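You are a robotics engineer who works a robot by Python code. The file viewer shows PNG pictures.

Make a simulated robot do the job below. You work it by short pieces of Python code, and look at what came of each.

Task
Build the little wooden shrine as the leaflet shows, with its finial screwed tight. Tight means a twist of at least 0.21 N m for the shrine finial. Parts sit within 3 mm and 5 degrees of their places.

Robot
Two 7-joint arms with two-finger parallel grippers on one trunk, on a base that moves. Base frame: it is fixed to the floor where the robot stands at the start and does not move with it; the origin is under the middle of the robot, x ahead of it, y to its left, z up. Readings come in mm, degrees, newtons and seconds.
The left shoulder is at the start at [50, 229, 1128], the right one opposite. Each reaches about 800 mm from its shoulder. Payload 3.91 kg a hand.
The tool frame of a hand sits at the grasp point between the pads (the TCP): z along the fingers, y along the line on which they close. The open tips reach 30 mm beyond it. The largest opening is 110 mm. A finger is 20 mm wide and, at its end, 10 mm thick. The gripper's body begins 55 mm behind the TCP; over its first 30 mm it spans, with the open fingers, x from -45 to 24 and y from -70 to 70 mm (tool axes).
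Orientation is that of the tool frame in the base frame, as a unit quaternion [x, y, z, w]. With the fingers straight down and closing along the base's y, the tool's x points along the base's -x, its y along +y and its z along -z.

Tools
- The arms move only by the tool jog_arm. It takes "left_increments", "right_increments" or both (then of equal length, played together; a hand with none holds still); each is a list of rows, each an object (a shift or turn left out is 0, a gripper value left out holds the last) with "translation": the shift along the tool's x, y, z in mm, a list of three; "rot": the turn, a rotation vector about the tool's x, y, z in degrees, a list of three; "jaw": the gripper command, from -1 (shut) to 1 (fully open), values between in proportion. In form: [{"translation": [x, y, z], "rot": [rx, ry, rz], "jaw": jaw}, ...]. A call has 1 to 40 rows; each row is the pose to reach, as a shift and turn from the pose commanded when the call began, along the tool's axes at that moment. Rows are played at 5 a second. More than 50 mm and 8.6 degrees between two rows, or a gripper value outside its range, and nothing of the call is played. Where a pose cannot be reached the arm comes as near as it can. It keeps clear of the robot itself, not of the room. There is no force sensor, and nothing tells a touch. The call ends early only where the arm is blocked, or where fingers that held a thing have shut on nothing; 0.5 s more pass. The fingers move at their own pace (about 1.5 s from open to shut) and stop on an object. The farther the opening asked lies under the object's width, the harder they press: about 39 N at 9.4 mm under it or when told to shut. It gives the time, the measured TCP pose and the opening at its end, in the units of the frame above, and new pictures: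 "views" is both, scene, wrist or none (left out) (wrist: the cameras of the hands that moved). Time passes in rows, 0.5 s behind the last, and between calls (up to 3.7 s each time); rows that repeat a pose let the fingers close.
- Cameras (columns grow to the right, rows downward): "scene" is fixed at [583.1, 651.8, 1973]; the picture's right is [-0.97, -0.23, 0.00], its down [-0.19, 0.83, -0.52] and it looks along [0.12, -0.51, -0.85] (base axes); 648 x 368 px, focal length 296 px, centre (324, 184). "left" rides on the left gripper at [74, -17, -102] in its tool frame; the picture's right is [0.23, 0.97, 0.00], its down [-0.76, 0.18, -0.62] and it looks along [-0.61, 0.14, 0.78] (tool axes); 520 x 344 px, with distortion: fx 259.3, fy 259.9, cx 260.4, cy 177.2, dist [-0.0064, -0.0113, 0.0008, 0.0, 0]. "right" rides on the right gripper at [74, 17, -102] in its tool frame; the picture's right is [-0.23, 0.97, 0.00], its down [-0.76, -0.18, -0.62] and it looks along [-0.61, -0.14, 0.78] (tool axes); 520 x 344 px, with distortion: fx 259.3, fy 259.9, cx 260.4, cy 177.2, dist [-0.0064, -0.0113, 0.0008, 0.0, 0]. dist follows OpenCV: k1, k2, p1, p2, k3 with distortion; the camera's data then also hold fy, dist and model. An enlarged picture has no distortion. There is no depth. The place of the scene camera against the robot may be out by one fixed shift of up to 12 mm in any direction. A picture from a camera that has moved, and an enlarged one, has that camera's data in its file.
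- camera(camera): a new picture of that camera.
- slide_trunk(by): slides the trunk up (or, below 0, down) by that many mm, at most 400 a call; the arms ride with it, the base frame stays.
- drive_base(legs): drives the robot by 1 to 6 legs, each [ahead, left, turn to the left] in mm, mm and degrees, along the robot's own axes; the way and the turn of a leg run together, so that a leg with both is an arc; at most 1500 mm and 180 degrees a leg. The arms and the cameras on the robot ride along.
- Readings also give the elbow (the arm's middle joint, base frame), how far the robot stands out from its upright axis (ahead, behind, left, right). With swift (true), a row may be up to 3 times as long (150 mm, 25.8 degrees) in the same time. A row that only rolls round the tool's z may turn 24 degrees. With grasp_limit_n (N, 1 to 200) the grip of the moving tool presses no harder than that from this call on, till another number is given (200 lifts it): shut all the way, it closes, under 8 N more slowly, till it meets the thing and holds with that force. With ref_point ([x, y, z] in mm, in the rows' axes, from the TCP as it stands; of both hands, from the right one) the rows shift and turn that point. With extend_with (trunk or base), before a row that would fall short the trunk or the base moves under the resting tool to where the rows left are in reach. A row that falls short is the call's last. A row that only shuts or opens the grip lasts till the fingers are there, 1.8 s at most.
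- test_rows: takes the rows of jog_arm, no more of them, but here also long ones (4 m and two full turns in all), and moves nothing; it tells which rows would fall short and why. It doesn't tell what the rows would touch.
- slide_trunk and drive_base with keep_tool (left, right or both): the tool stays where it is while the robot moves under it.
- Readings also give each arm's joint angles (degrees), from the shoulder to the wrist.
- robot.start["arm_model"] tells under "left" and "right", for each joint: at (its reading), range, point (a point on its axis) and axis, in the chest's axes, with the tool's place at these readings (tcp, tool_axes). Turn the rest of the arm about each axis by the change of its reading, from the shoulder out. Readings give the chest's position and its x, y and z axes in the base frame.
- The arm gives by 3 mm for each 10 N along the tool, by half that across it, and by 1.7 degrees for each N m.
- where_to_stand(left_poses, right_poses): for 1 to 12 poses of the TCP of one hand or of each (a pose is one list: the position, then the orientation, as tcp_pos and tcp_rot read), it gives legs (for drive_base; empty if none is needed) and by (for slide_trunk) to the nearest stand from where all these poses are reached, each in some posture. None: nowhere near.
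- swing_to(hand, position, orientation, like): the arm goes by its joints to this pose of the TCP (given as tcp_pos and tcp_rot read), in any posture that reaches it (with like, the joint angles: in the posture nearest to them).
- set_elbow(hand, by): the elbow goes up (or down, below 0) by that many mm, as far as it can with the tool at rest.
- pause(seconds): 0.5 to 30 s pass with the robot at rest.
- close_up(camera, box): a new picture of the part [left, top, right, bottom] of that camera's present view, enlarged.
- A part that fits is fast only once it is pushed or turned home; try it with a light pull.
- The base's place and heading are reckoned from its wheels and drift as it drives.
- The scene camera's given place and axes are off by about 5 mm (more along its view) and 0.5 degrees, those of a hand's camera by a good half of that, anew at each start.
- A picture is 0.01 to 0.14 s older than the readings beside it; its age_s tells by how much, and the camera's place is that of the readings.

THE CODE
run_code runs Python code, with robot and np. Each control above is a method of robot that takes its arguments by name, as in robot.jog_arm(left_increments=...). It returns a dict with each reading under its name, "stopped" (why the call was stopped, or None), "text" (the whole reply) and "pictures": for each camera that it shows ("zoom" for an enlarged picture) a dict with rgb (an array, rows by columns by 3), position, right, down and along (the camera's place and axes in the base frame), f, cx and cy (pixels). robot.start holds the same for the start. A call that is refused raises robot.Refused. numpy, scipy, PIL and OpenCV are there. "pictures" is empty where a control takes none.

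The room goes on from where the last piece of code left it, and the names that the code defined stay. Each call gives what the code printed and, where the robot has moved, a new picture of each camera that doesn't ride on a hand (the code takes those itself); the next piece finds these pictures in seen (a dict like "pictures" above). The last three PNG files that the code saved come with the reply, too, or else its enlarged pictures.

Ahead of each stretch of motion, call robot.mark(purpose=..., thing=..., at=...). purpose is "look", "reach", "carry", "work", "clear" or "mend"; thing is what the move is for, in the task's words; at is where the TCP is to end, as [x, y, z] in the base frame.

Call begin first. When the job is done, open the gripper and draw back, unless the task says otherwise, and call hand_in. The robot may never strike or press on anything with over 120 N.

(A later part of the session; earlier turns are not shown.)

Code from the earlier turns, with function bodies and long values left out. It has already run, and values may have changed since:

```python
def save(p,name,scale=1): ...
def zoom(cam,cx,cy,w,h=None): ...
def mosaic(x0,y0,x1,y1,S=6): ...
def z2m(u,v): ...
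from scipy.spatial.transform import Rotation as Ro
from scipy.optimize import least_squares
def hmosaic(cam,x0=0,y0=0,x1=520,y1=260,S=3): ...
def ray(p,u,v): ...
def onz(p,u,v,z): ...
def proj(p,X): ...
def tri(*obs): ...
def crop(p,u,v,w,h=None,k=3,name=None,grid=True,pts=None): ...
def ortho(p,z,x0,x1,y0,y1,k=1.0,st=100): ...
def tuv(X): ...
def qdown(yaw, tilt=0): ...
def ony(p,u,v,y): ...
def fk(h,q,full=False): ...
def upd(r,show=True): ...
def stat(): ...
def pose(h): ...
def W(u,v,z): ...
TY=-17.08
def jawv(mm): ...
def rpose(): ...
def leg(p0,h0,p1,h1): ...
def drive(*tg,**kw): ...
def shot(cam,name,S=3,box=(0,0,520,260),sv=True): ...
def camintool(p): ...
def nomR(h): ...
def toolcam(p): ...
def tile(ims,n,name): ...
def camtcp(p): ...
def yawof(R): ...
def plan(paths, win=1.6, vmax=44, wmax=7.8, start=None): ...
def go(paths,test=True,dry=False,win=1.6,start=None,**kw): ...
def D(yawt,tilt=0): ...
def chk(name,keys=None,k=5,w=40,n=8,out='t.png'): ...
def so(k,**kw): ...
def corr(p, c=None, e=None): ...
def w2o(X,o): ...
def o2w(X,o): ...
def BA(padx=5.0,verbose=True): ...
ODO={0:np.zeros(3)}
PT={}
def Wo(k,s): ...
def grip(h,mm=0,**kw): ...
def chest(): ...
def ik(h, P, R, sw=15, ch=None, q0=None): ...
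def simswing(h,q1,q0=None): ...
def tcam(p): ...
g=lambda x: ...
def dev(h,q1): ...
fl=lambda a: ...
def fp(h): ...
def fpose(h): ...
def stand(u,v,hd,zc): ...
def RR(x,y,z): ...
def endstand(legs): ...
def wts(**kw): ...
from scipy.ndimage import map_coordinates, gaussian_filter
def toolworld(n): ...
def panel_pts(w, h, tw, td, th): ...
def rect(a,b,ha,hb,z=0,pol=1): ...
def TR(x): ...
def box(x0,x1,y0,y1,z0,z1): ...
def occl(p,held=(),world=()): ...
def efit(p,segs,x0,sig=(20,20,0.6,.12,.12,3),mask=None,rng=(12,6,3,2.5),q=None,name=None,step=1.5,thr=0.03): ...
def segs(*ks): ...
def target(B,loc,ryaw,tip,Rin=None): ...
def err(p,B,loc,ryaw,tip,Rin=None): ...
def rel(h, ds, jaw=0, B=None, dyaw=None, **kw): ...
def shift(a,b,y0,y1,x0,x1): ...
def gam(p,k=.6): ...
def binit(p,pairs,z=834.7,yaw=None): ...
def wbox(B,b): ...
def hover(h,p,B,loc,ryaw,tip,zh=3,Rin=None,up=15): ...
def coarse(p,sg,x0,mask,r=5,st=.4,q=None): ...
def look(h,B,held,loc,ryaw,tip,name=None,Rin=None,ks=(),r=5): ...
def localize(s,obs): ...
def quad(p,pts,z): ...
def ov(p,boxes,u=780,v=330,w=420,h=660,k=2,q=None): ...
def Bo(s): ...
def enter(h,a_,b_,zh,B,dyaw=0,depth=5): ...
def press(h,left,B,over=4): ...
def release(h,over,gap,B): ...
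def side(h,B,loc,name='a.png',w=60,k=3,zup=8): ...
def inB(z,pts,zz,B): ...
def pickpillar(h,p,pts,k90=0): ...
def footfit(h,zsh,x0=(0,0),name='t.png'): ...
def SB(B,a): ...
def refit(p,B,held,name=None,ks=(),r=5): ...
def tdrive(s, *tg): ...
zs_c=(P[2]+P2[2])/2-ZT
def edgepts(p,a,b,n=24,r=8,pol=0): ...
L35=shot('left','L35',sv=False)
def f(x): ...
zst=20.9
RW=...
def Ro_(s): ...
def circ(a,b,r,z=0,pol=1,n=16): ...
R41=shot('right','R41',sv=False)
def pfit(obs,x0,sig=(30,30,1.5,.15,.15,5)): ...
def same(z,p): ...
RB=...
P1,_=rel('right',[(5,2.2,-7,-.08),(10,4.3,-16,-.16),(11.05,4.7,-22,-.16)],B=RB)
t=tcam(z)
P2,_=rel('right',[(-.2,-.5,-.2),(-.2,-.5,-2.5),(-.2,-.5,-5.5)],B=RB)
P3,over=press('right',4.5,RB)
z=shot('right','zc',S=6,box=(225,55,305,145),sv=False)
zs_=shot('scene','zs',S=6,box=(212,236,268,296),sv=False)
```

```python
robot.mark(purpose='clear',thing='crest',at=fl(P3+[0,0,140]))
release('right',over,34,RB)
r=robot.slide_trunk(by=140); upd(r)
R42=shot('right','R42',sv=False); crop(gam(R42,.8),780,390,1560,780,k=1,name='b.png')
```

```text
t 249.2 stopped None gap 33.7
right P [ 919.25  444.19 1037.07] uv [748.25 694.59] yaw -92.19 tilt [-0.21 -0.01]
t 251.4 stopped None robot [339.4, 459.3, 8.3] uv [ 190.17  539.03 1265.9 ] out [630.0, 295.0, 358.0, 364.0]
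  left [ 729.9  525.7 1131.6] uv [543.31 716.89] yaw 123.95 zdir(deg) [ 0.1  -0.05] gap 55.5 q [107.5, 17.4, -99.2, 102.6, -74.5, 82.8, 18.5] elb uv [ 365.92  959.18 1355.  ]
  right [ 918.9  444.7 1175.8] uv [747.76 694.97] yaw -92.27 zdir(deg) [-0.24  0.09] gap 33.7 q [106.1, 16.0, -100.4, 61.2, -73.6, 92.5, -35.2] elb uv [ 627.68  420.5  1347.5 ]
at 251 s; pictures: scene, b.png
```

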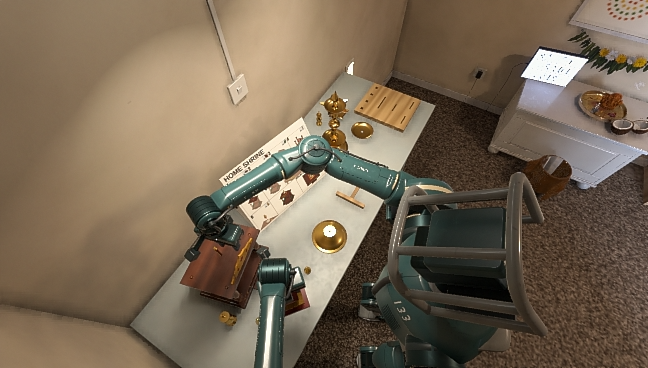

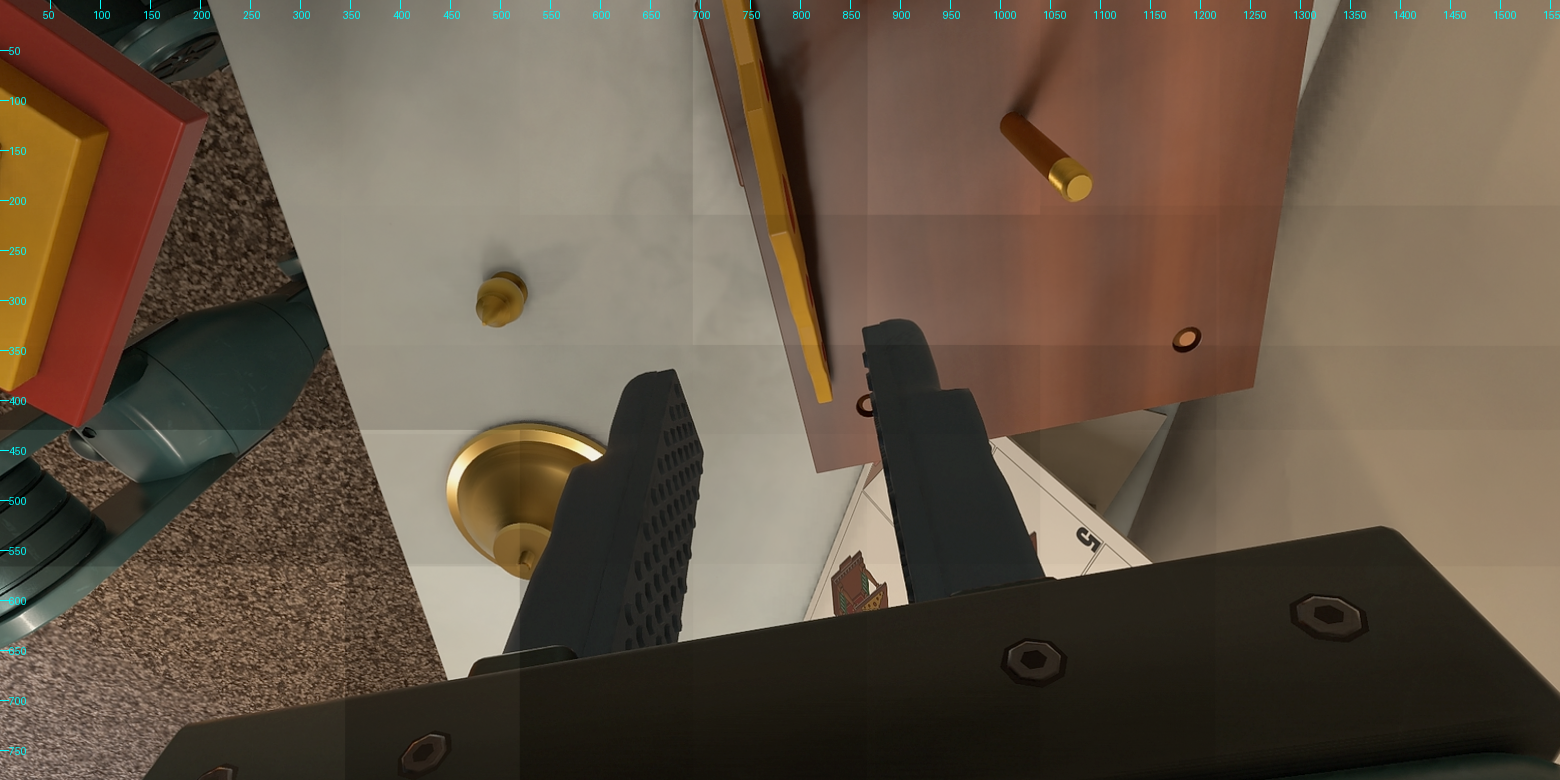

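```python
for st in [(200,420,-10),(200,450,-6),(200,480,-5),(185,450,-10),(200,380,-12)]:
    ch=(W(st[0],st[1],1266),Ro.from_euler('z',TY+st[2],degrees=True)); print(st)
    for nm,P,y in [('rod hi',W(828,693,1140),105),('rod lo',W(828,693,1052),105),('dome',W(577,769,830),195),('dome up',W(577,769,930),195),('dome up2',W(640,740,1050),160),('fin',W(581,553,830),150)]:
        out=[]
        for sw in (-15,10):
            q,L,e=ik('left',P,D(y),sw,ch); out.append((q.round(0).astype(int).tolist(),int(tuv(e)[1])))
        print('  ',nm,int(L),out)
```

```text
(200, 420, -10)
   rod hi 545 [([88, 45, -72, 61, -99, 103, -50], 798), ([105, 45, -106, 61, -78, 91, -50], 800)]
   rod lo 542 [([76, 45, -68, 62, -104, 96, -50], 800), ([94, 46, -103, 62, -83, 83, -49], 803)]
   dome 401 [([-13, 56, -9, 106, -129, 79, 43], 892), ([7, 74, -43, 106, -118, 62, 55], 921)]
   dome up 348 [([-18, 64, 6, 118, -119, 90, 47], 915), ([-13, 85, -13, 118, -108, 70, 56], 938)]
   dome up2 366 [([29, 73, -24, 114, -102, 100, 20], 915), ([124, 79, -132, 114, -88, 79, 22], 922)]
   fin 390 [([38, 47, -74, 108, -130, 79, 40], 821), ([67, 46, -110, 108, -120, 62, 52], 808)]
(200, 450, -6)
   rod hi 558 [([89, 34, -73, 56, -100, 103, -49], 803), ([103, 35, -103, 56, -78, 91, -49], 805)]
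   rod lo 555 [([79, 35, -71, 57, -104, 95, -49], 806), ([93, 36, -102, 57, -82, 83, -48], 808)]
   dome 402 [([4, 57, -29, 105, -129, 79, 50], 923), ([39, 70, -76, 105, -118, 62, 62], 945)]
   dome up 350 [([5, 65, -20, 118, -119, 90, 54], 945), ([62, 79, -88, 118, -108, 70, 63], 963)]
   dome up2 373 [([51, 66, -48, 112, -102, 100, 25], 936), ([107, 70, -115, 112, -88, 79, 27], 942)]
   fin 411 [([47, 38, -83, 103, -128, 79, 43], 826), ([70, 35, -113, 103, -116, 62, 54], 809)]
(200, 480, -5)
   rod hi 561 [([89, 29, -73, 54, -100, 103, -47], 814), ([102, 30, -102, 54, -78, 91, -47], 816)]
   rod lo 558 [([80, 30, -72, 55, -104, 95, -47], 817), ([93, 31, -101, 55, -82, 83, -46], 820)]
   dome 398 [([13, 56, -41, 106, -129, 79, 56], 948), ([49, 65, -88, 106, -118, 62, 68], 965)]
   dome up 346 [([18, 64, -34, 119, -119, 90, 60], 970), ([72, 73, -99, 119, -108, 70, 69], 984)]
   dome up2 372 [([58, 62, -56, 112, -102, 100, 30], 954), ([103, 64, -111, 112, -88, 79, 32], 960)]
   fin 424 [([50, 32, -87, 100, -127, 78, 46], 831), ([72, 28, -115, 100, -114, 62, 56], 811)]
(185, 450, -10)
   rod hi 558 [([89, 39, -73, 56, -100, 103, -50], 800), ([104, 39, -105, 56, -78, 91, -50], 802)]
   rod lo 555 [([78, 39, -70, 57, -104, 95, -50], 803), ([93, 40, -102, 57, -82, 83, -49], 805)]
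   dome 403 [([-4, 57, -20, 105, -129, 79, 49], 918), ([27, 72, -64, 105, -118, 62, 60], 941)]
   dome up 351 [([-5, 65, -9, 117, -119, 90, 53], 940), ([44, 83, -70, 117, -107, 70, 62], 959)]
   dome up2 374 [([43, 70, -40, 112, -102, 100, 24], 932), ([112, 74, -120, 112, -88, 79, 26], 938)]
   fin 409 [([44, 42, -78, 103, -128, 79, 42], 825), ([69, 40, -111, 103, -117, 62, 53], 809)]
(200, 380, -12)
   rod hi 544 [([87, 52, -72, 62, -99, 104, -54], 776), ([108, 52, -109, 62, -78, 91, -55], 778)]
   rod lo 541 [([74, 52, -66, 63, -104, 96, -55], 778), ([95, 53, -104, 63, -83, 83, -54], 781)]
   dome 412 [([-23, 54, 5, 103, -128, 79, 34], 850), ([-200, 107, 166, 103, -116, 62, 45], 885)]
   dome up 361 [([-31, 61, 22, 115, -118, 90, 39], 873), ([-60, 79, 35, 115, -106, 70, 47], 900)]
   dome up2 374 [([1, 75, 4, 112, -102, 100, 13], 882), ([170, 84, -179, 112, -88, 79, 14], 889)]
   fin 378 [([25, 53, -60, 111, -132, 79, 34], 807), ([60, 57, -104, 111, -122, 62, 47], 802)]
at 251 s; pictures: none, as the robot has not moved
```

```python
robot.mark(purpose='carry',thing='stepped block',at=fl(SB(RB,[0,0,57])))
r=tdrive(13,(199,455,-5.5)); STOP=14
L43=shot('left','L43',sv=False); R43=shot('right','R43',sv=False)
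tile([crop(gam(p,.8),780,390,1560,780,k=.85,pts=[proj(corr(p),Wo(k,13)) for k in('Rf+','Rf-','Rhf+','Rhf-','Rrod','domeh','disc','stud','dish')]) for p in (L43,R43)],1,'a.png')
```

```text
legs [[ -6.08 -64.1  -30.86]]
t 253.7 stopped None robot [323.8, 395.0, -22.1] uv [ 195.89  474.46 1266.5 ] out [630.0, 295.0, 358.0, 364.0]
  left [ 697.3  257.6 1134.4] uv [590.89 451.04] yaw 93.56 zdir(deg) [ 0.17 -0.16] gap 55.5 q [107.6, 17.4, -99.1, 102.6, -74.4, 82.9, 18.5] elb uv [ 559.61  749.62 1355.7 ]
  right [ 818.1   90.6 1175.3] uv [755.41 326.89] yaw -122.36 zdir(deg) [-0.16  0.05] gap 33.7 q [106.1, 16.0, -100.4, 61.2, -73.6, 92.6, -35.3] elb uv [ 514.95  152.05 1345.3 ]
at 254 s; pictures: scene, a.png
```

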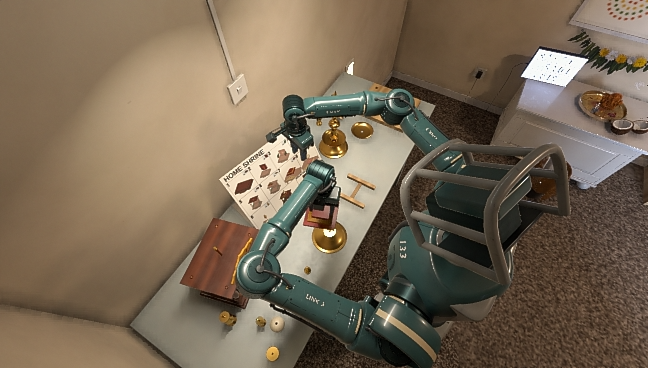

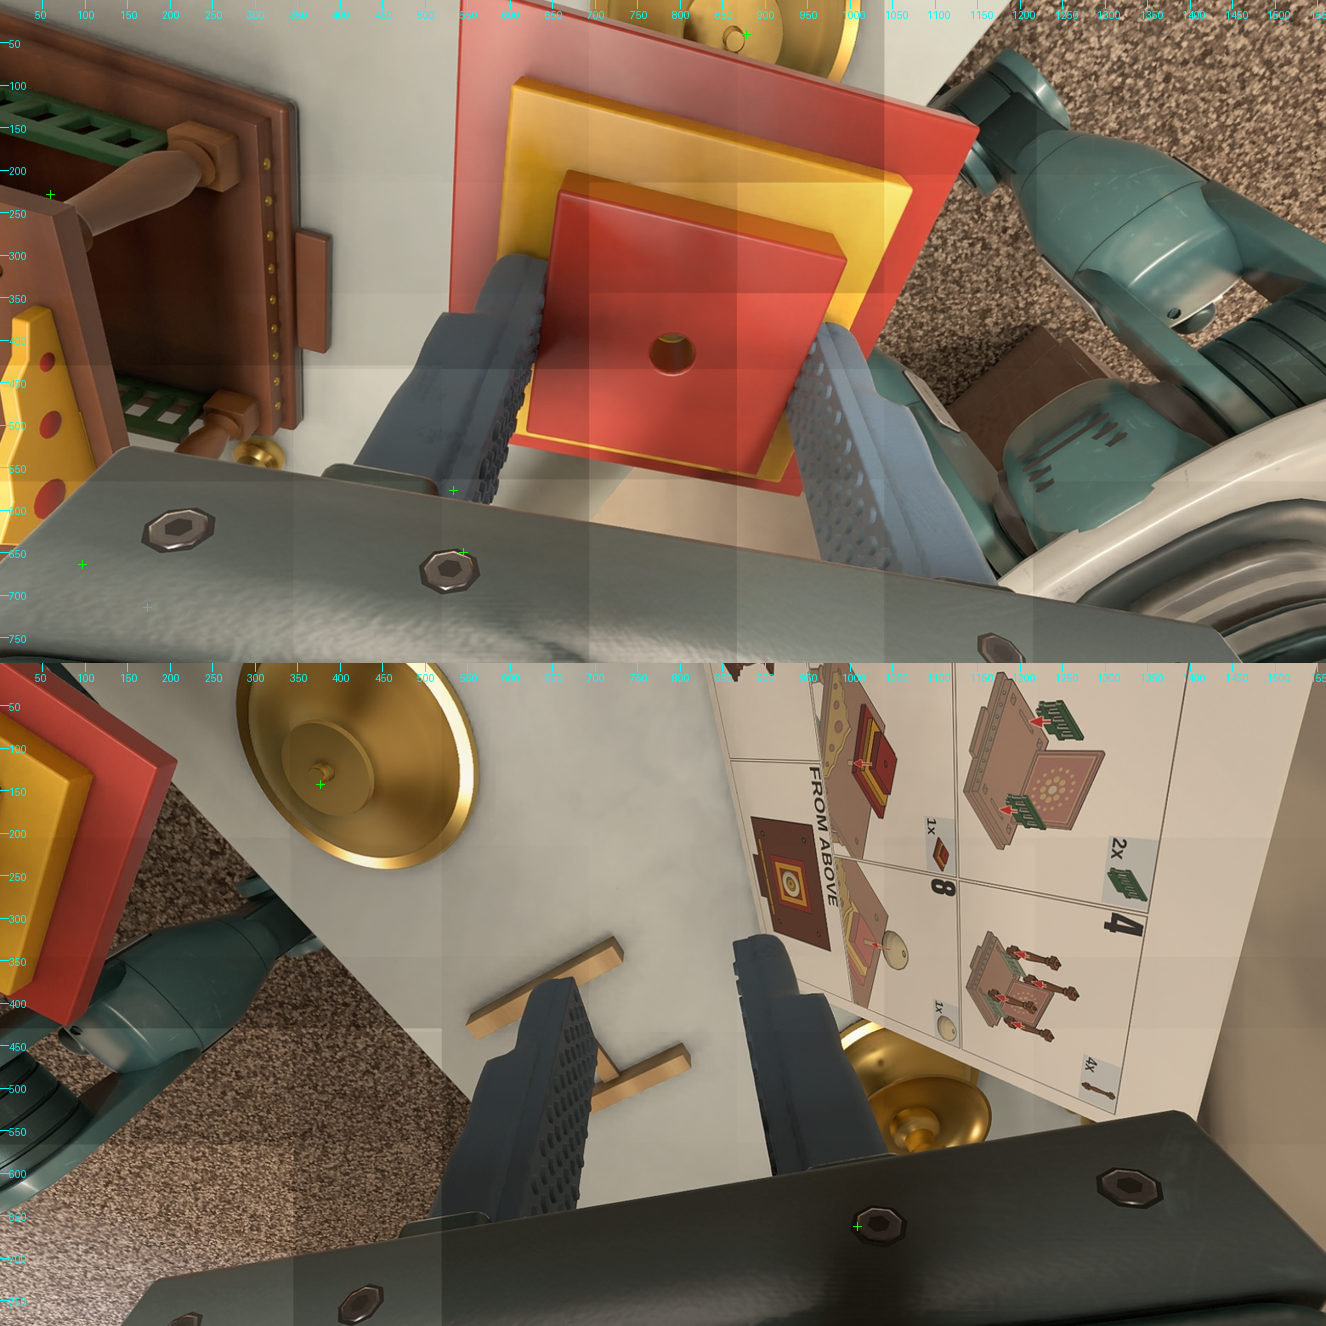

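```python
localize(14,[(L43,'stud',(863,46)),(L43,'Rf-',(55,243)),(R43,'stud',(371,131))])
c,h=rpose(); print(tuv(o2w(np.array([*c,0]),ODO[14])),h-TY-ODO[14][2])
RB=Ro_(14); RB[2]=996.5; tipS=np.array([0,0,zst+36])
P,R=target(RB,[-68,-42,74.3+18],90,tipS)
r=go({'left':[dict(P=P,R=R,jaw=0,v=38)]})
L44=shot('left','L44',sv=False)
crop(gam(L44,.8),780,390,1560,780,k=1,name='b.png',pts=[proj(corr(L44),SB(RB,a)) for a in[(0,0,0),(0,0,74.3),(62,92,0),(62,-92,0),(90,120,0),(90,-120,0)]])
```

```text
odo [10.78 25.18  0.6 ] res [ 3.   0.8 -1.1  0.8  1.5 -0.3]
[197.67 452.49   0.  ] -5.472759406031391
rows 9
t 255.9 stopped None robot [323.7, 394.9, -22.1] uv [ 196.8   475.58 1266.8 ] out [630.0, 295.0, 467.0, 364.0]
  left [ 930.   407.6 1145. ] uv [769.27 662.77] yaw 88.54 zdir(deg) [-0.16 -0.16] gap 55.5 q [104.4, 36.9, -101.5, 74.6, -78.0, 90.3, -32.9] elb uv [ 531.34  846.39 1328.1 ]
  right [ 818.4   90.6 1175.2] uv [755.7  326.97] yaw -122.51 zdir(deg) [-0.26 -0.01] gap 33.7 q [106.0, 16.0, -100.4, 61.2, -73.6, 92.5, -35.2] elb uv [ 513.09  152.32 1349.2 ]
at 256 s; pictures: scene, b.png
```

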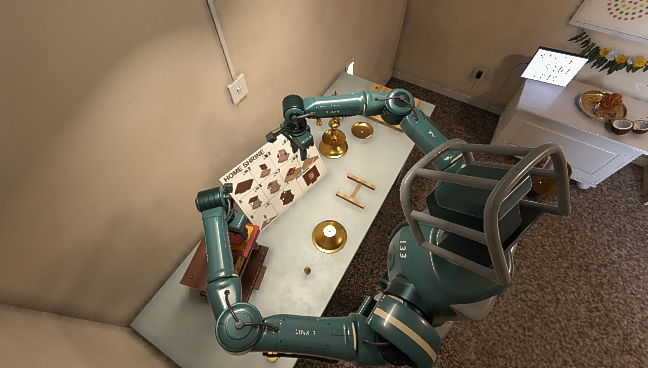

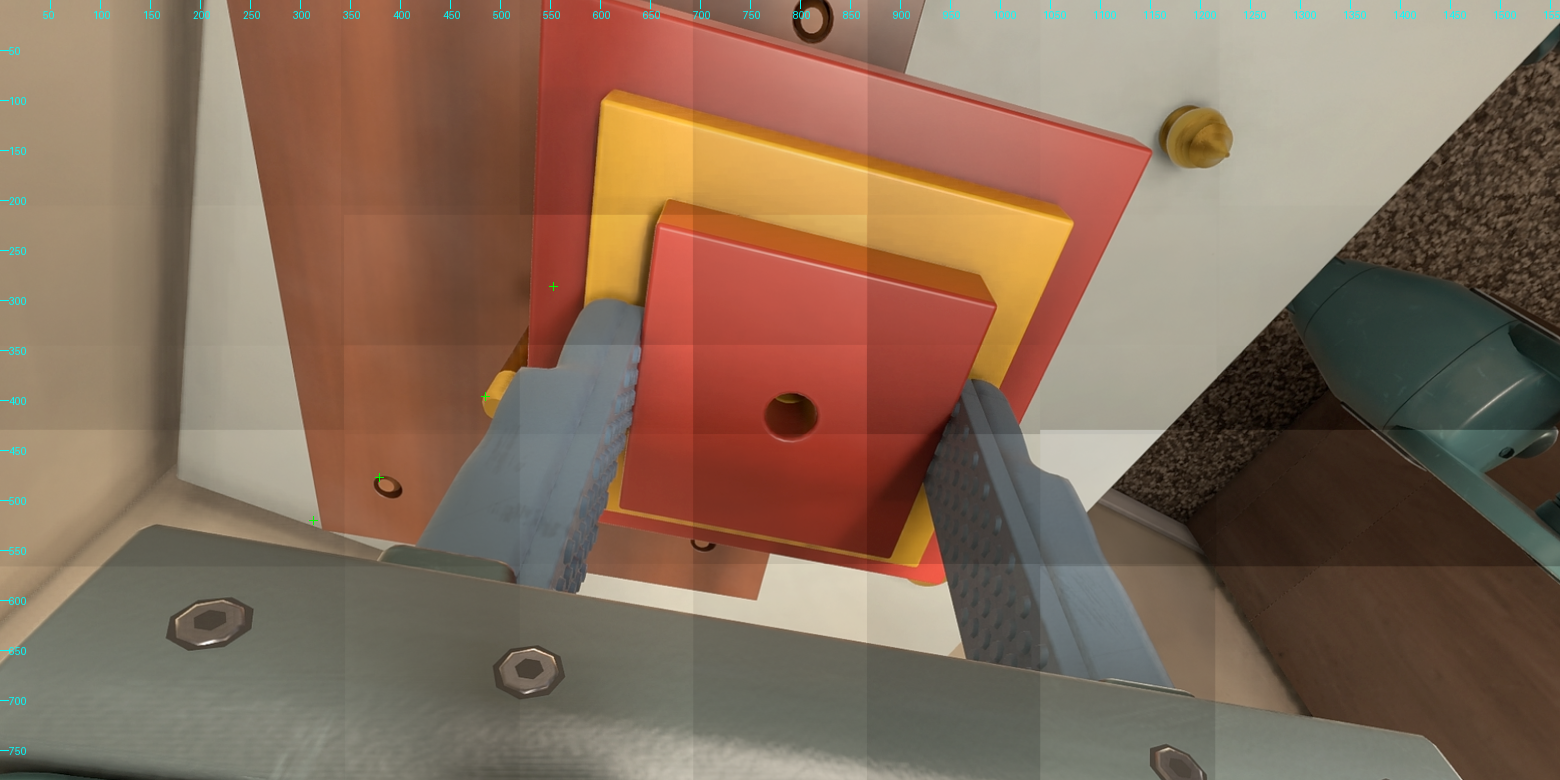

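```python
tile([crop(gam(L44,.7),*u,56,56,k=7,pts=[u]) for u in [(388,487),(322,529),(757,600),(813,20),(495,406),(703,543)]],3,'b.png')
q=corr(L44)
RB=pfit([(q,(62,92,0),(388,487)),(q,(90,120,0),(322,529)),(q,(-90,120,0),(757,600)),(q,(-62,-92,0),(813,20)),(q,(0,0,74.3),(495,406))],RB)
t=tcam(L44)
obs=[(0,(1,1),(1152,152)),(0,(-1,1),(941,583)),(1,(1,-1),(602,101)),(1,(1,1),(1073,223)),(1,(-1,1),(917,566)),(2,(1,-1),(657,225)),(2,(1,1),(996,306)),(2,(-1,1),(890,557)),(2,(-1,-1),(619,508)),(2,(0,0),(791,417))]
def f(x):
    Rz=Ro.from_euler('z',x[2],degrees=True)
    return np.concatenate([proj(t,Rz.apply([s[0]*x[3+i],s[1]*x[3+i],zst+12*(2-i)])+[x[0],x[1],0])-uv for i,s,uv in obs])
s_=least_squares(f,[0,0,0,52,40,28]); print(s_.x,s_.fun.round(1))
for a,zz in [((178,478),797.7),((965,643),797.7),((1105,503),0),((1200,552),0)]: print(tuv(o2w(onz(q,*a,zz),ODO[14])))
```

```text
pose [996.69 449.62 997.17   0.17   0.07  -0.99] res [ 0.1 -1.   0.  -0.2 -0.6  0.2 -0.5 -0.7  0.8  1.4]
[ 0.37 -0.09  0.08 51.17 39.1  27.38] [-0.4 -2.3 -1.3 -1.3 -1.   2.6  1.8  2.7 -0.3  3.9  0.6 -0.9  0.2 -1.3 -0.7 -0.3  0.8 -1.1 -0.3 -1.9]
[1032.91 1043.11  797.7 ]
[449.93 918.45 797.7 ]
[-191.21 1076.74    0.  ]
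[-454.72 1079.38    0.  ]
at 256 s; pictures: b.png
```

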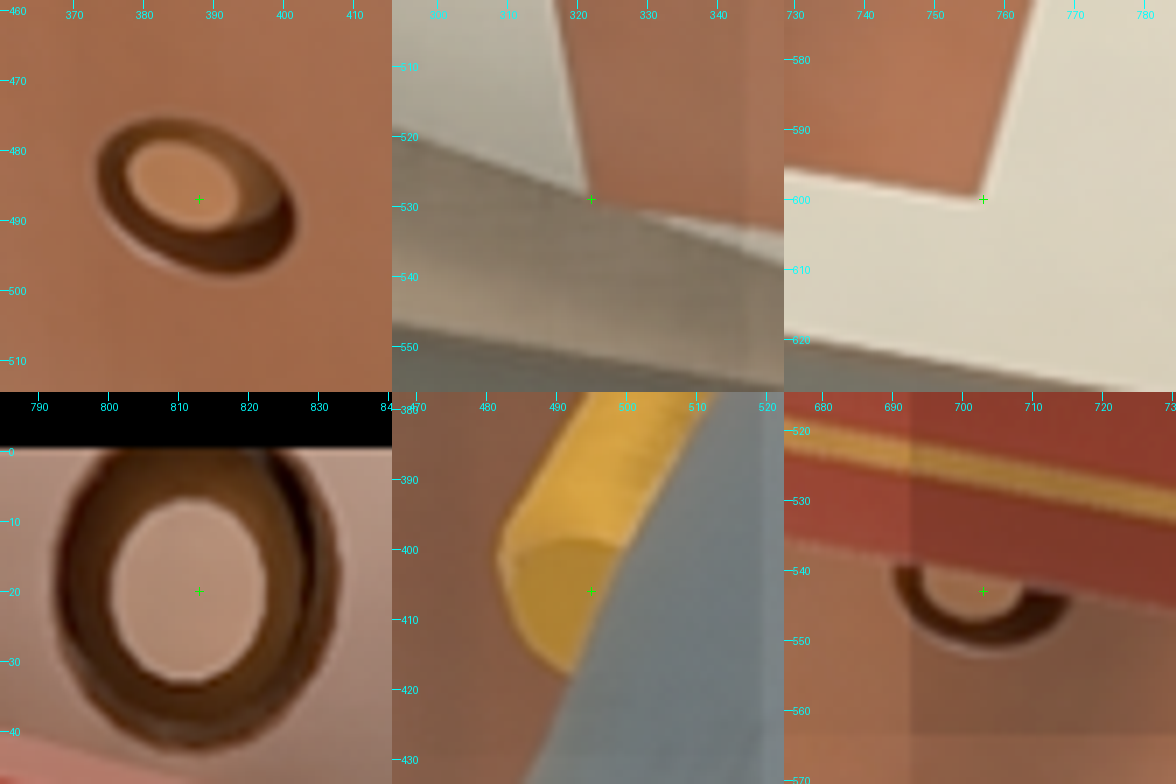

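```python
tipS=np.array([.3,-.1,zst+36])
P,R=target(RB,[0,0,74.3+4],90,tipS)
r=go({'left':[dict(P=P+[0,0,8],R=R,jaw=0,v=26),dict(P=P,v=9)]},start={'left':camtcp(L44)})
L45=shot('left','L45',sv=False); e=err(L45,RB,[0,0,74.3],90,tipS)
FE=[(62,92,0),(62,-92,0),(90,120,0),(-90,120,0),(-62,-92,0),(-62,92,0)]
uv=[proj(corr(L45),SB(RB,a)) for a in FE]; print(np.array(uv))
crop(gam(L45,.8),780,390,1560,780,k=1,name='b.png',pts=uv)
```

```text
rows 6
t 257.4 stopped None robot [323.7, 394.9, -22.1] uv [ 196.92  475.51 1266.8 ] out [668.0, 295.0, 450.0, 364.0]
  left [ 996.8  450.3 1131.4] uv [820.58 723.21] yaw 89.03 zdir(deg) [0. 0.] gap 55.5 q [101.0, 34.3, -101.6, 55.7, -79.4, 90.6, -48.4] elb uv [ 542.13  834.11 1317.3 ]
  right [ 818.5   90.5 1175.2] uv [755.82 326.91] yaw -122.51 zdir(deg) [-0.21  0.15] gap 33.7 q [106.0, 16.0, -100.4, 61.2, -73.6, 92.5, -35.2] elb uv [ 510.76  152.75 1349.9 ]
tip error (a,b,z) [ 0.39 -0.65  3.93] yaw err 0.03 tilt [-0.03 -0.16]
[[ 556.6   441.33]
 [ 604.26 -287.2 ]
 [ 475.74  489.48]
 [ 935.49  573.34]
 [1139.6  -111.93]
 [ 891.1   506.13]]
at 257 s; pictures: scene, b.png
```

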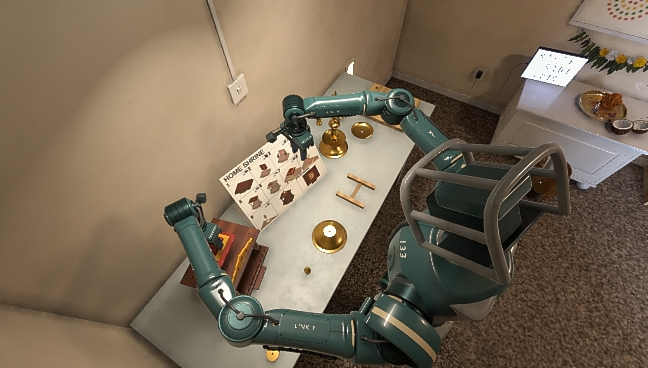

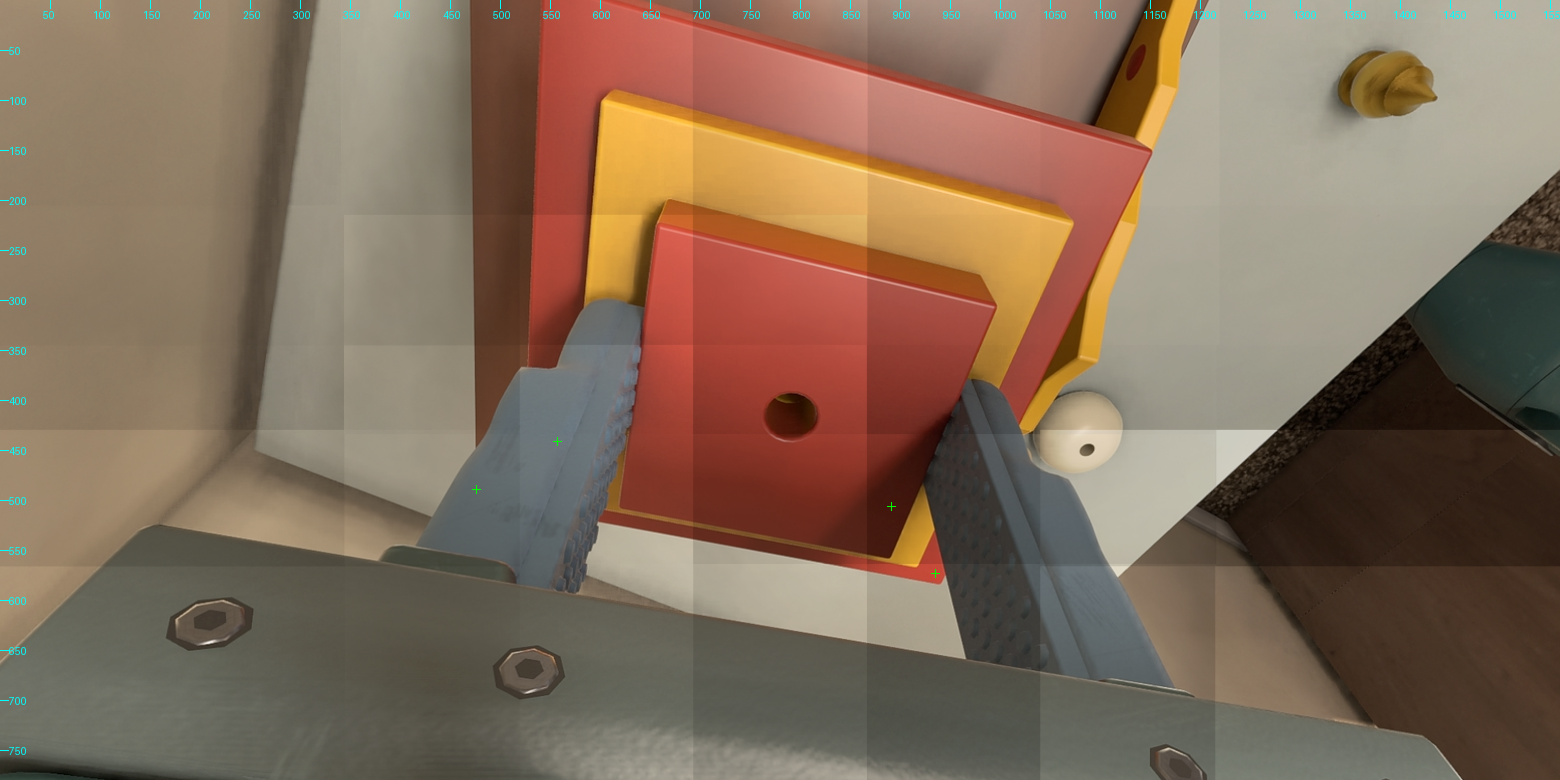

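```python
eb=edgepts(L45,(470,10),(475,430)); print(inB(L45,eb,0,RB)); print(inB(L45,[(1079,357),(1099,361)],52,RB))
zs_=shot('scene','zs',S=6,box=(180,210,260,300),sv=False)
P,R=fp('left'); zb=P[2]-RB[2]-tipS[2]; print(zb)
pts=[proj(corr(zs_),SB(RW,[sa*h,sb*h,zb+12*(i+1)])) for i,h in enumerate((51.3,39.2,27.4)) for sa in(-1,1) for sb in(-1,1)]+[proj(corr(zs_),SB(RW,a)) for a in FE]
crop(gam(zs_,.7),240,270,480,540,k=2.4,name='a.png',pts=pts)
```

```text
edge med res 0.05
[[ 90.24 -31.84   0.  ]
 [ 89.92  93.83   0.  ]]
[[-76.07   0.48  52.  ]
 [-81.56   0.33  52.  ]]
left P [ 996.94  449.75 1131.85] uv [820.88 722.72] yaw 89.03 tilt [-0.02 -0.1 ]
77.77870108312115
at 257 s; pictures: a.png
```

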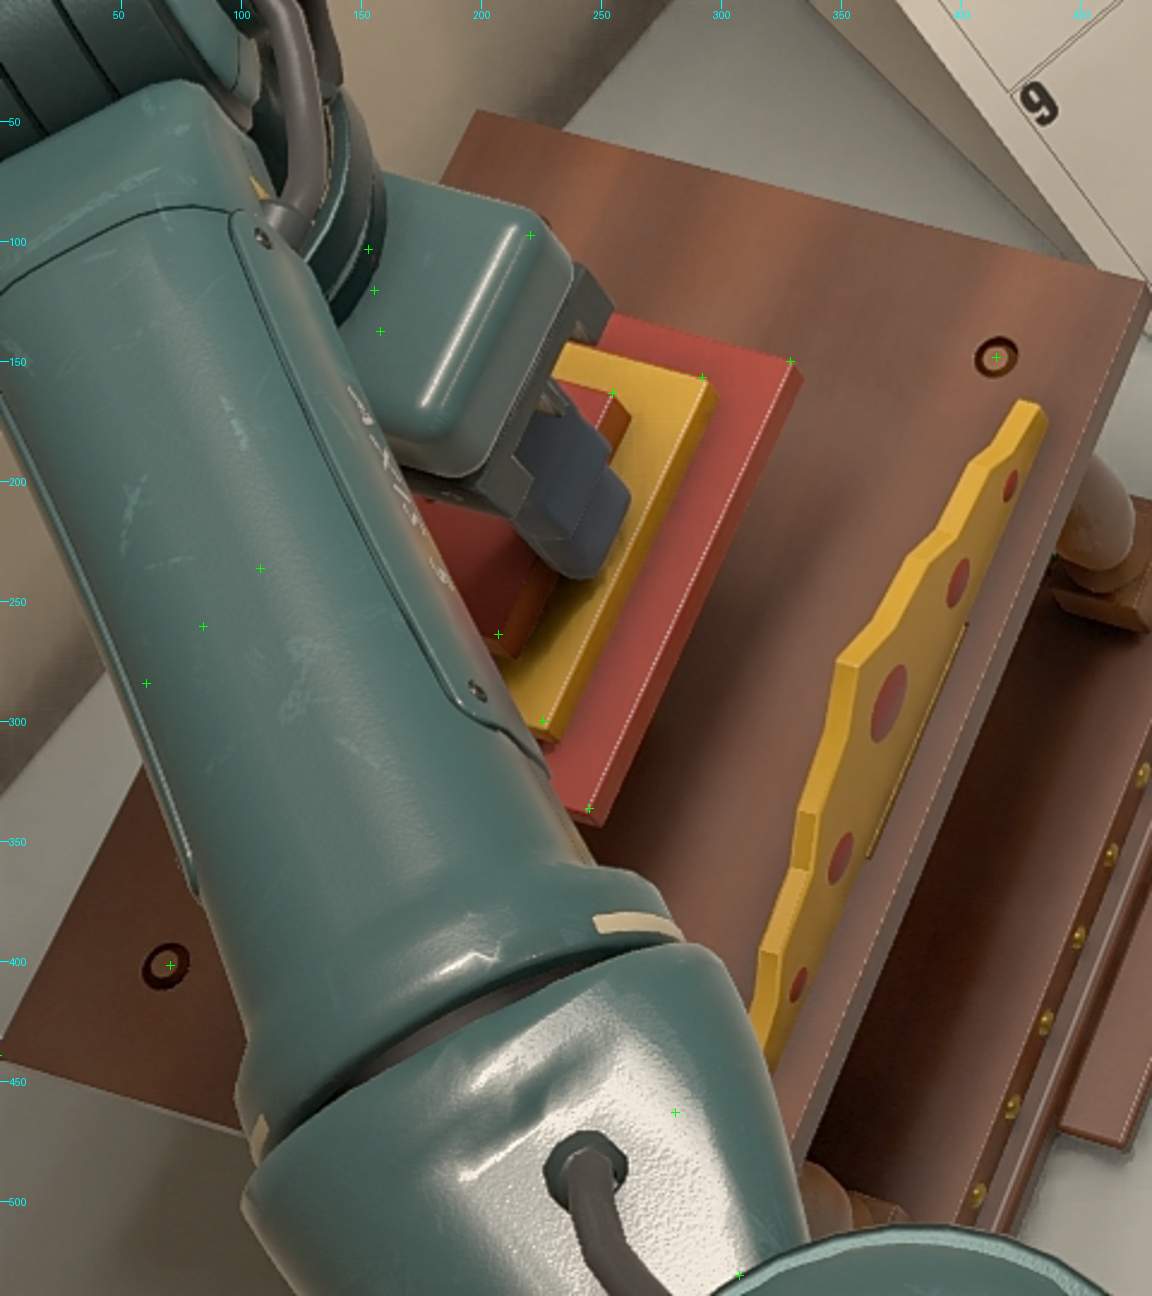

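```python
P1,lag=enter('left',-.3,.3,3.7,RB,depth=6)
def held(p,p0,box_):
    x0,y0,x1,y1=box_; import cv2
    g=lambda p:cv2.Laplacian(gaussian_filter(np.log(p['rgb'][y0:y1,x0:x1].astype(np.float32).mean(-1)+10),1.5),cv2.CV_32F)
    return np.round(cv2.phaseCorrelate(np.abs(g(p0)),np.abs(g(p)))[0],1)
L46=shot('left','L46',sv=False); print('shift in hand px',held(L46,L45,(660,190,1000,470)))
if lag<1.8:
    e=err(L46,RB,[0,0,0],90,tipS)
    h=P1[2]-RB[2]-tipS[2]; print(h)
    P2,_=rel('left',[(0,0,-z) for z in (5,14,26,38,50,59,h-3)],B=RB); print('went',P1[2]-P2[2],h-3)
    L46=shot('left','L46',sv=False); print('shift in hand px',held(L46,L45,(660,190,1000,470))); e=err(L46,RB,[0,0,0],90,tipS)
crop(gam(L46,.8),780,390,1560,780,k=1,name='b.png')
```

```text
t 258.4 stopped None gap 55.5
left P [ 996.38  450.72 1121.98] uv [820.06 723.49] yaw 89.04 tilt [-0.05 -0.15]
lag -0.2
shift in hand px [-0.  0.]
tip error (a,b,z) [ 0.36  0.14 67.9 ] yaw err 0.03 tilt [-0.04 -0.19]
67.9116310409847
t 260.3 stopped None gap 55.5
left P [ 996.16  450.09 1057.06] uv [820.03 722.81] yaw 89.10 tilt [ 0.01 -0.17]
went 64.92890380258382 64.9116310409847
shift in hand px [ 0. -0.]
tip error (a,b,z) [-0.4  -0.65  3.04] yaw err 0.13 tilt [ 0.06 -0.21]
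at 260 s; pictures: scene, b.png
```

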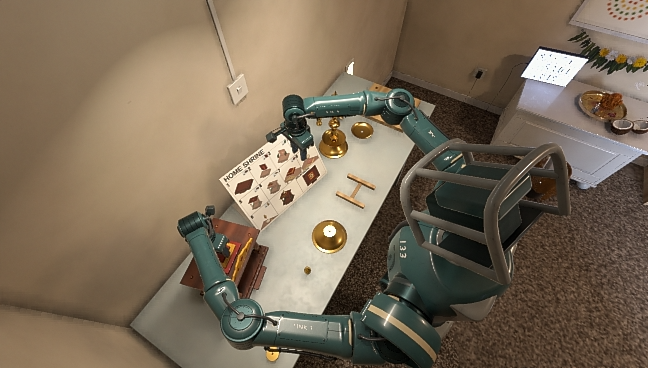

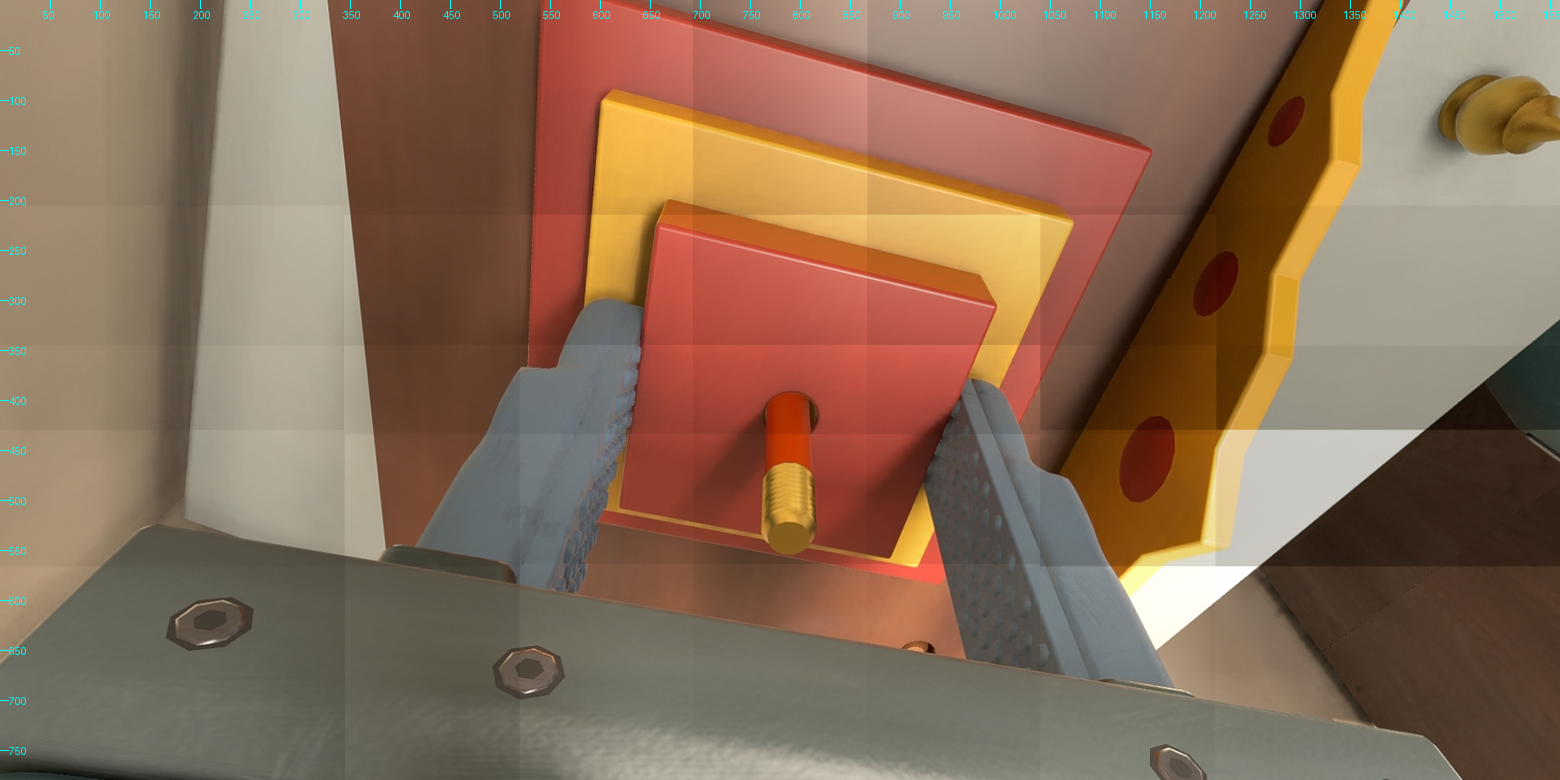

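```python
P3,over=press('left',3,RB,over=3.5)
L47=shot('left','L47',sv=False); print('shift in hand px',held(L47,L45,(660,190,1000,380))); e=err(L47,RB,[0,0,0],90,tipS)
print('rod top in tool',[onz(tcam(L47),789,548,zz) for zz in (-17,)])
if over>2:
    robot.mark(purpose='clear',thing='stepped block',at=fl(P3+[0,0,70]))
    release('left',over,72,RB)
L48=shot('left','L48',sv=False)
zd=shot('scene','zd',S=6,box=(215,300,295,365),sv=False)
tile([crop(gam(L48,.8),800,330,700,600,k=1),crop(gam(L35,.8),1085,445,140,120,k=5),crop(gam(L35,.8),1405,90,140,120,k=5),crop(gam(R41,.8),452,370,140,120,k=5)],2,'b.png')
```

```text
t 261.0 stopped None gap 55.5
left P [ 996.25  450.53 1053.08] uv [819.98 723.27] yaw 89.04 tilt [ 0.06 -0.11]
went 4.0 over 2.5
shift in hand px [-0.  0.]
tip error (a,b,z) [-0.31 -0.03 -1.62] yaw err 0.04 tilt [ 0.09 -0.17]
rod top in tool [array([  1.11,  -0.8 , -17.  ])]
t 261.9 stopped None gap 72.3
left P [ 996.49  450.37 1053.03] uv [820.27 723.18] yaw 89.02 tilt [0.04 0.15]
at 262 s; pictures: scene, b.png
```

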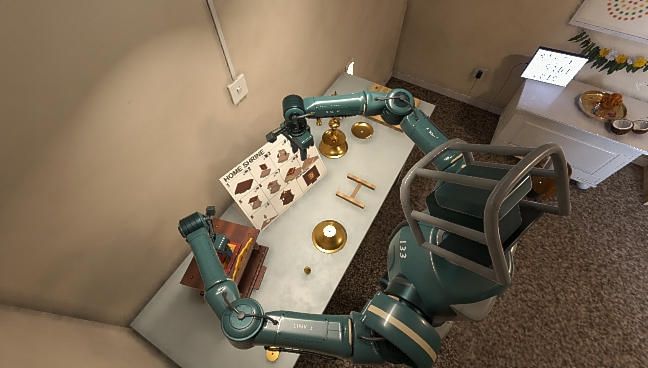

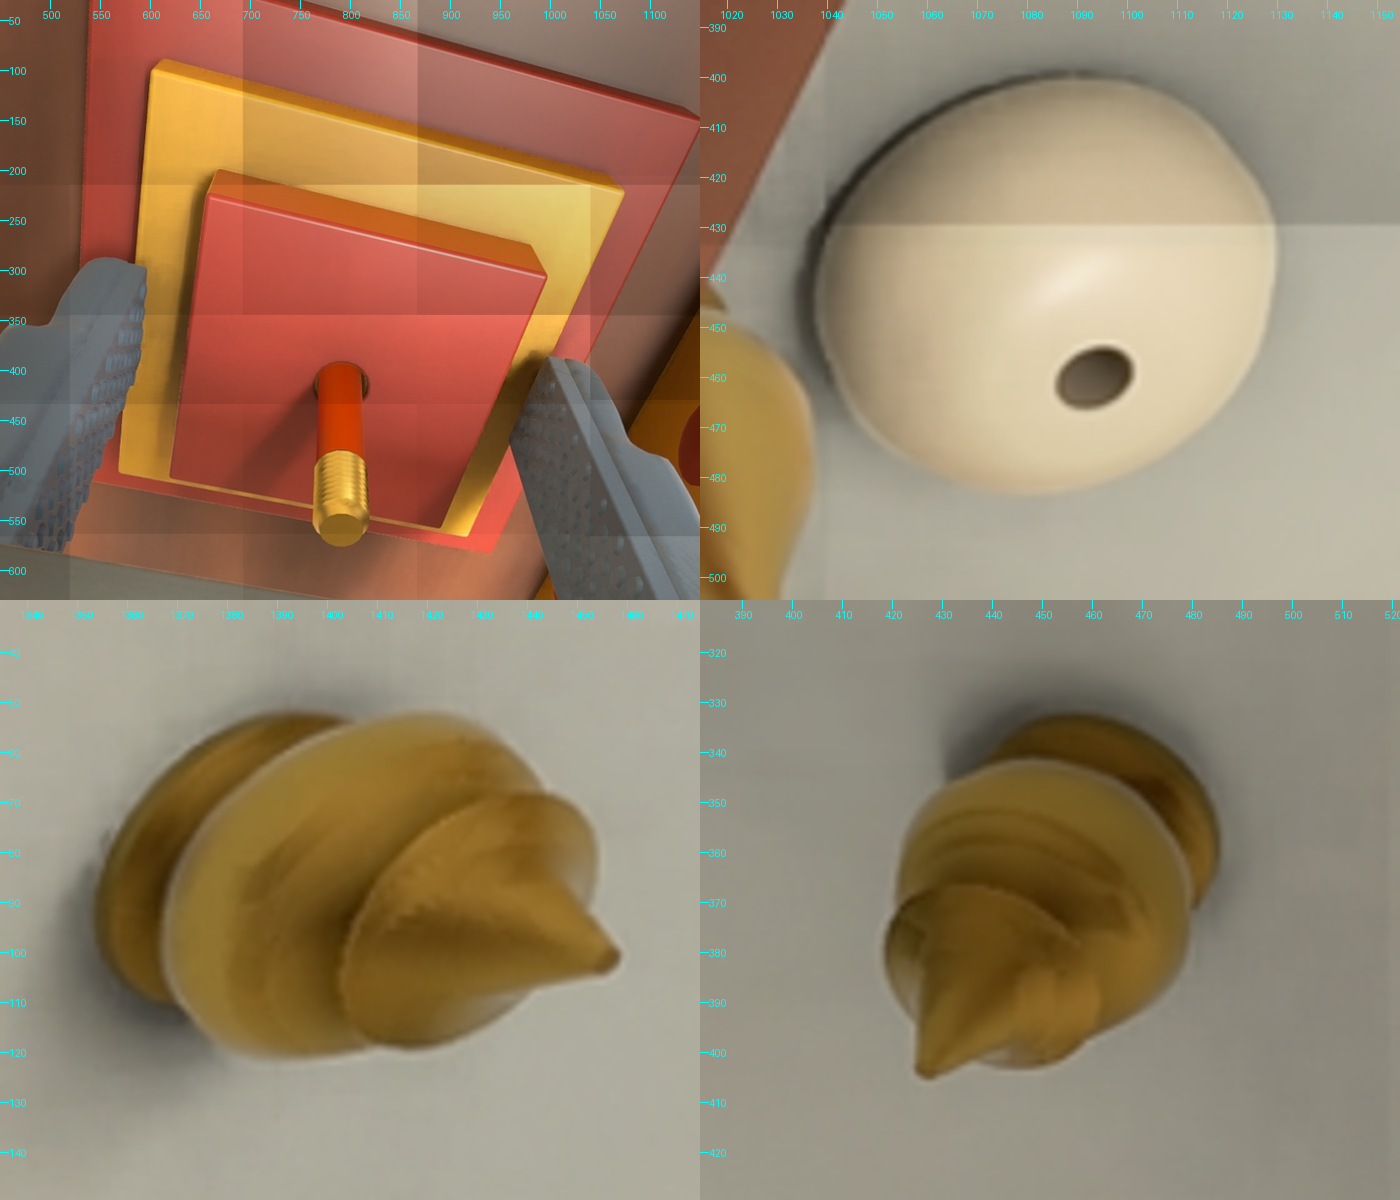

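```python
RB[2]=996.5; RB[3:5]=0
# update drift from the roof fit
f=lambda o:np.r_[(w2o(RW[:3],o)-RB[:3])[:2],(RW[5]+o[2]-RB[5])*3,(w2o(PT['stud'],o)-Wo('stud',14))[:2]*.3]
ODO[14]=least_squares(f,ODO[14]).x; print(ODO[14])
print('dome',Wo('domeh',14),onz(corr(L45),1087,450,828.4))
Pd=onz(corr(L45),1087,450,828.4); P0,_=fpose('left')
robot.mark(purpose='reach',thing='dome',at=fl([*Pd[:2],830]))
Pe=np.array([*Pd[:2],965]); mid=P0+(Pe-P0)*.62; mid[2]=1105
r=go({'left':[dict(d=[0,0,66],v=30,jaw=72),dict(P=mid,R=D(165),jaw=76),dict(P=Pe,R=D(205))]})
L49=shot('left','L49',sv=False); crop(gam(L49,.8),780,390,1560,780,k=1,name='b.png',pts=[proj(corr(L49),Pd)])
z2=shot('right','z2',S=6,box=(325,95,385,155),sv=False); crop(z2,180,180,360,360,k=2.5,grid=False).rotate(90).save('a.png')
```

```text
[12.68 25.38  1.02]
dome [777.05 592.87 828.41] [776.57 592.16 828.4 ]
rows 17
t 265.8 stopped None robot [323.7, 394.9, -22.1] uv [ 196.32  474.07 1266.7 ] out [630.0, 295.0, 595.0, 364.0]
  left [774.7 592.6 964.1] uv [566.48 794.  ] yaw -171.74 zdir(deg) [ 0.24 -0.1 ] gap 76.5 q [93.5, 78.9, -117.0, 121.1, -102.3, 69.6, 74.4] elb uv [ 367.49  993.24 1264.  ]
  right [ 818.3   90.6 1175.4] uv [755.6  326.94] yaw -122.51 zdir(deg) [-0.21  0.15] gap 33.7 q [106.1, 15.9, -100.3, 61.1, -73.6, 92.6, -35.3] elb uv [ 511.05  154.2  1345.6 ]
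at 266 s; pictures: scene, b.png, a.png
```

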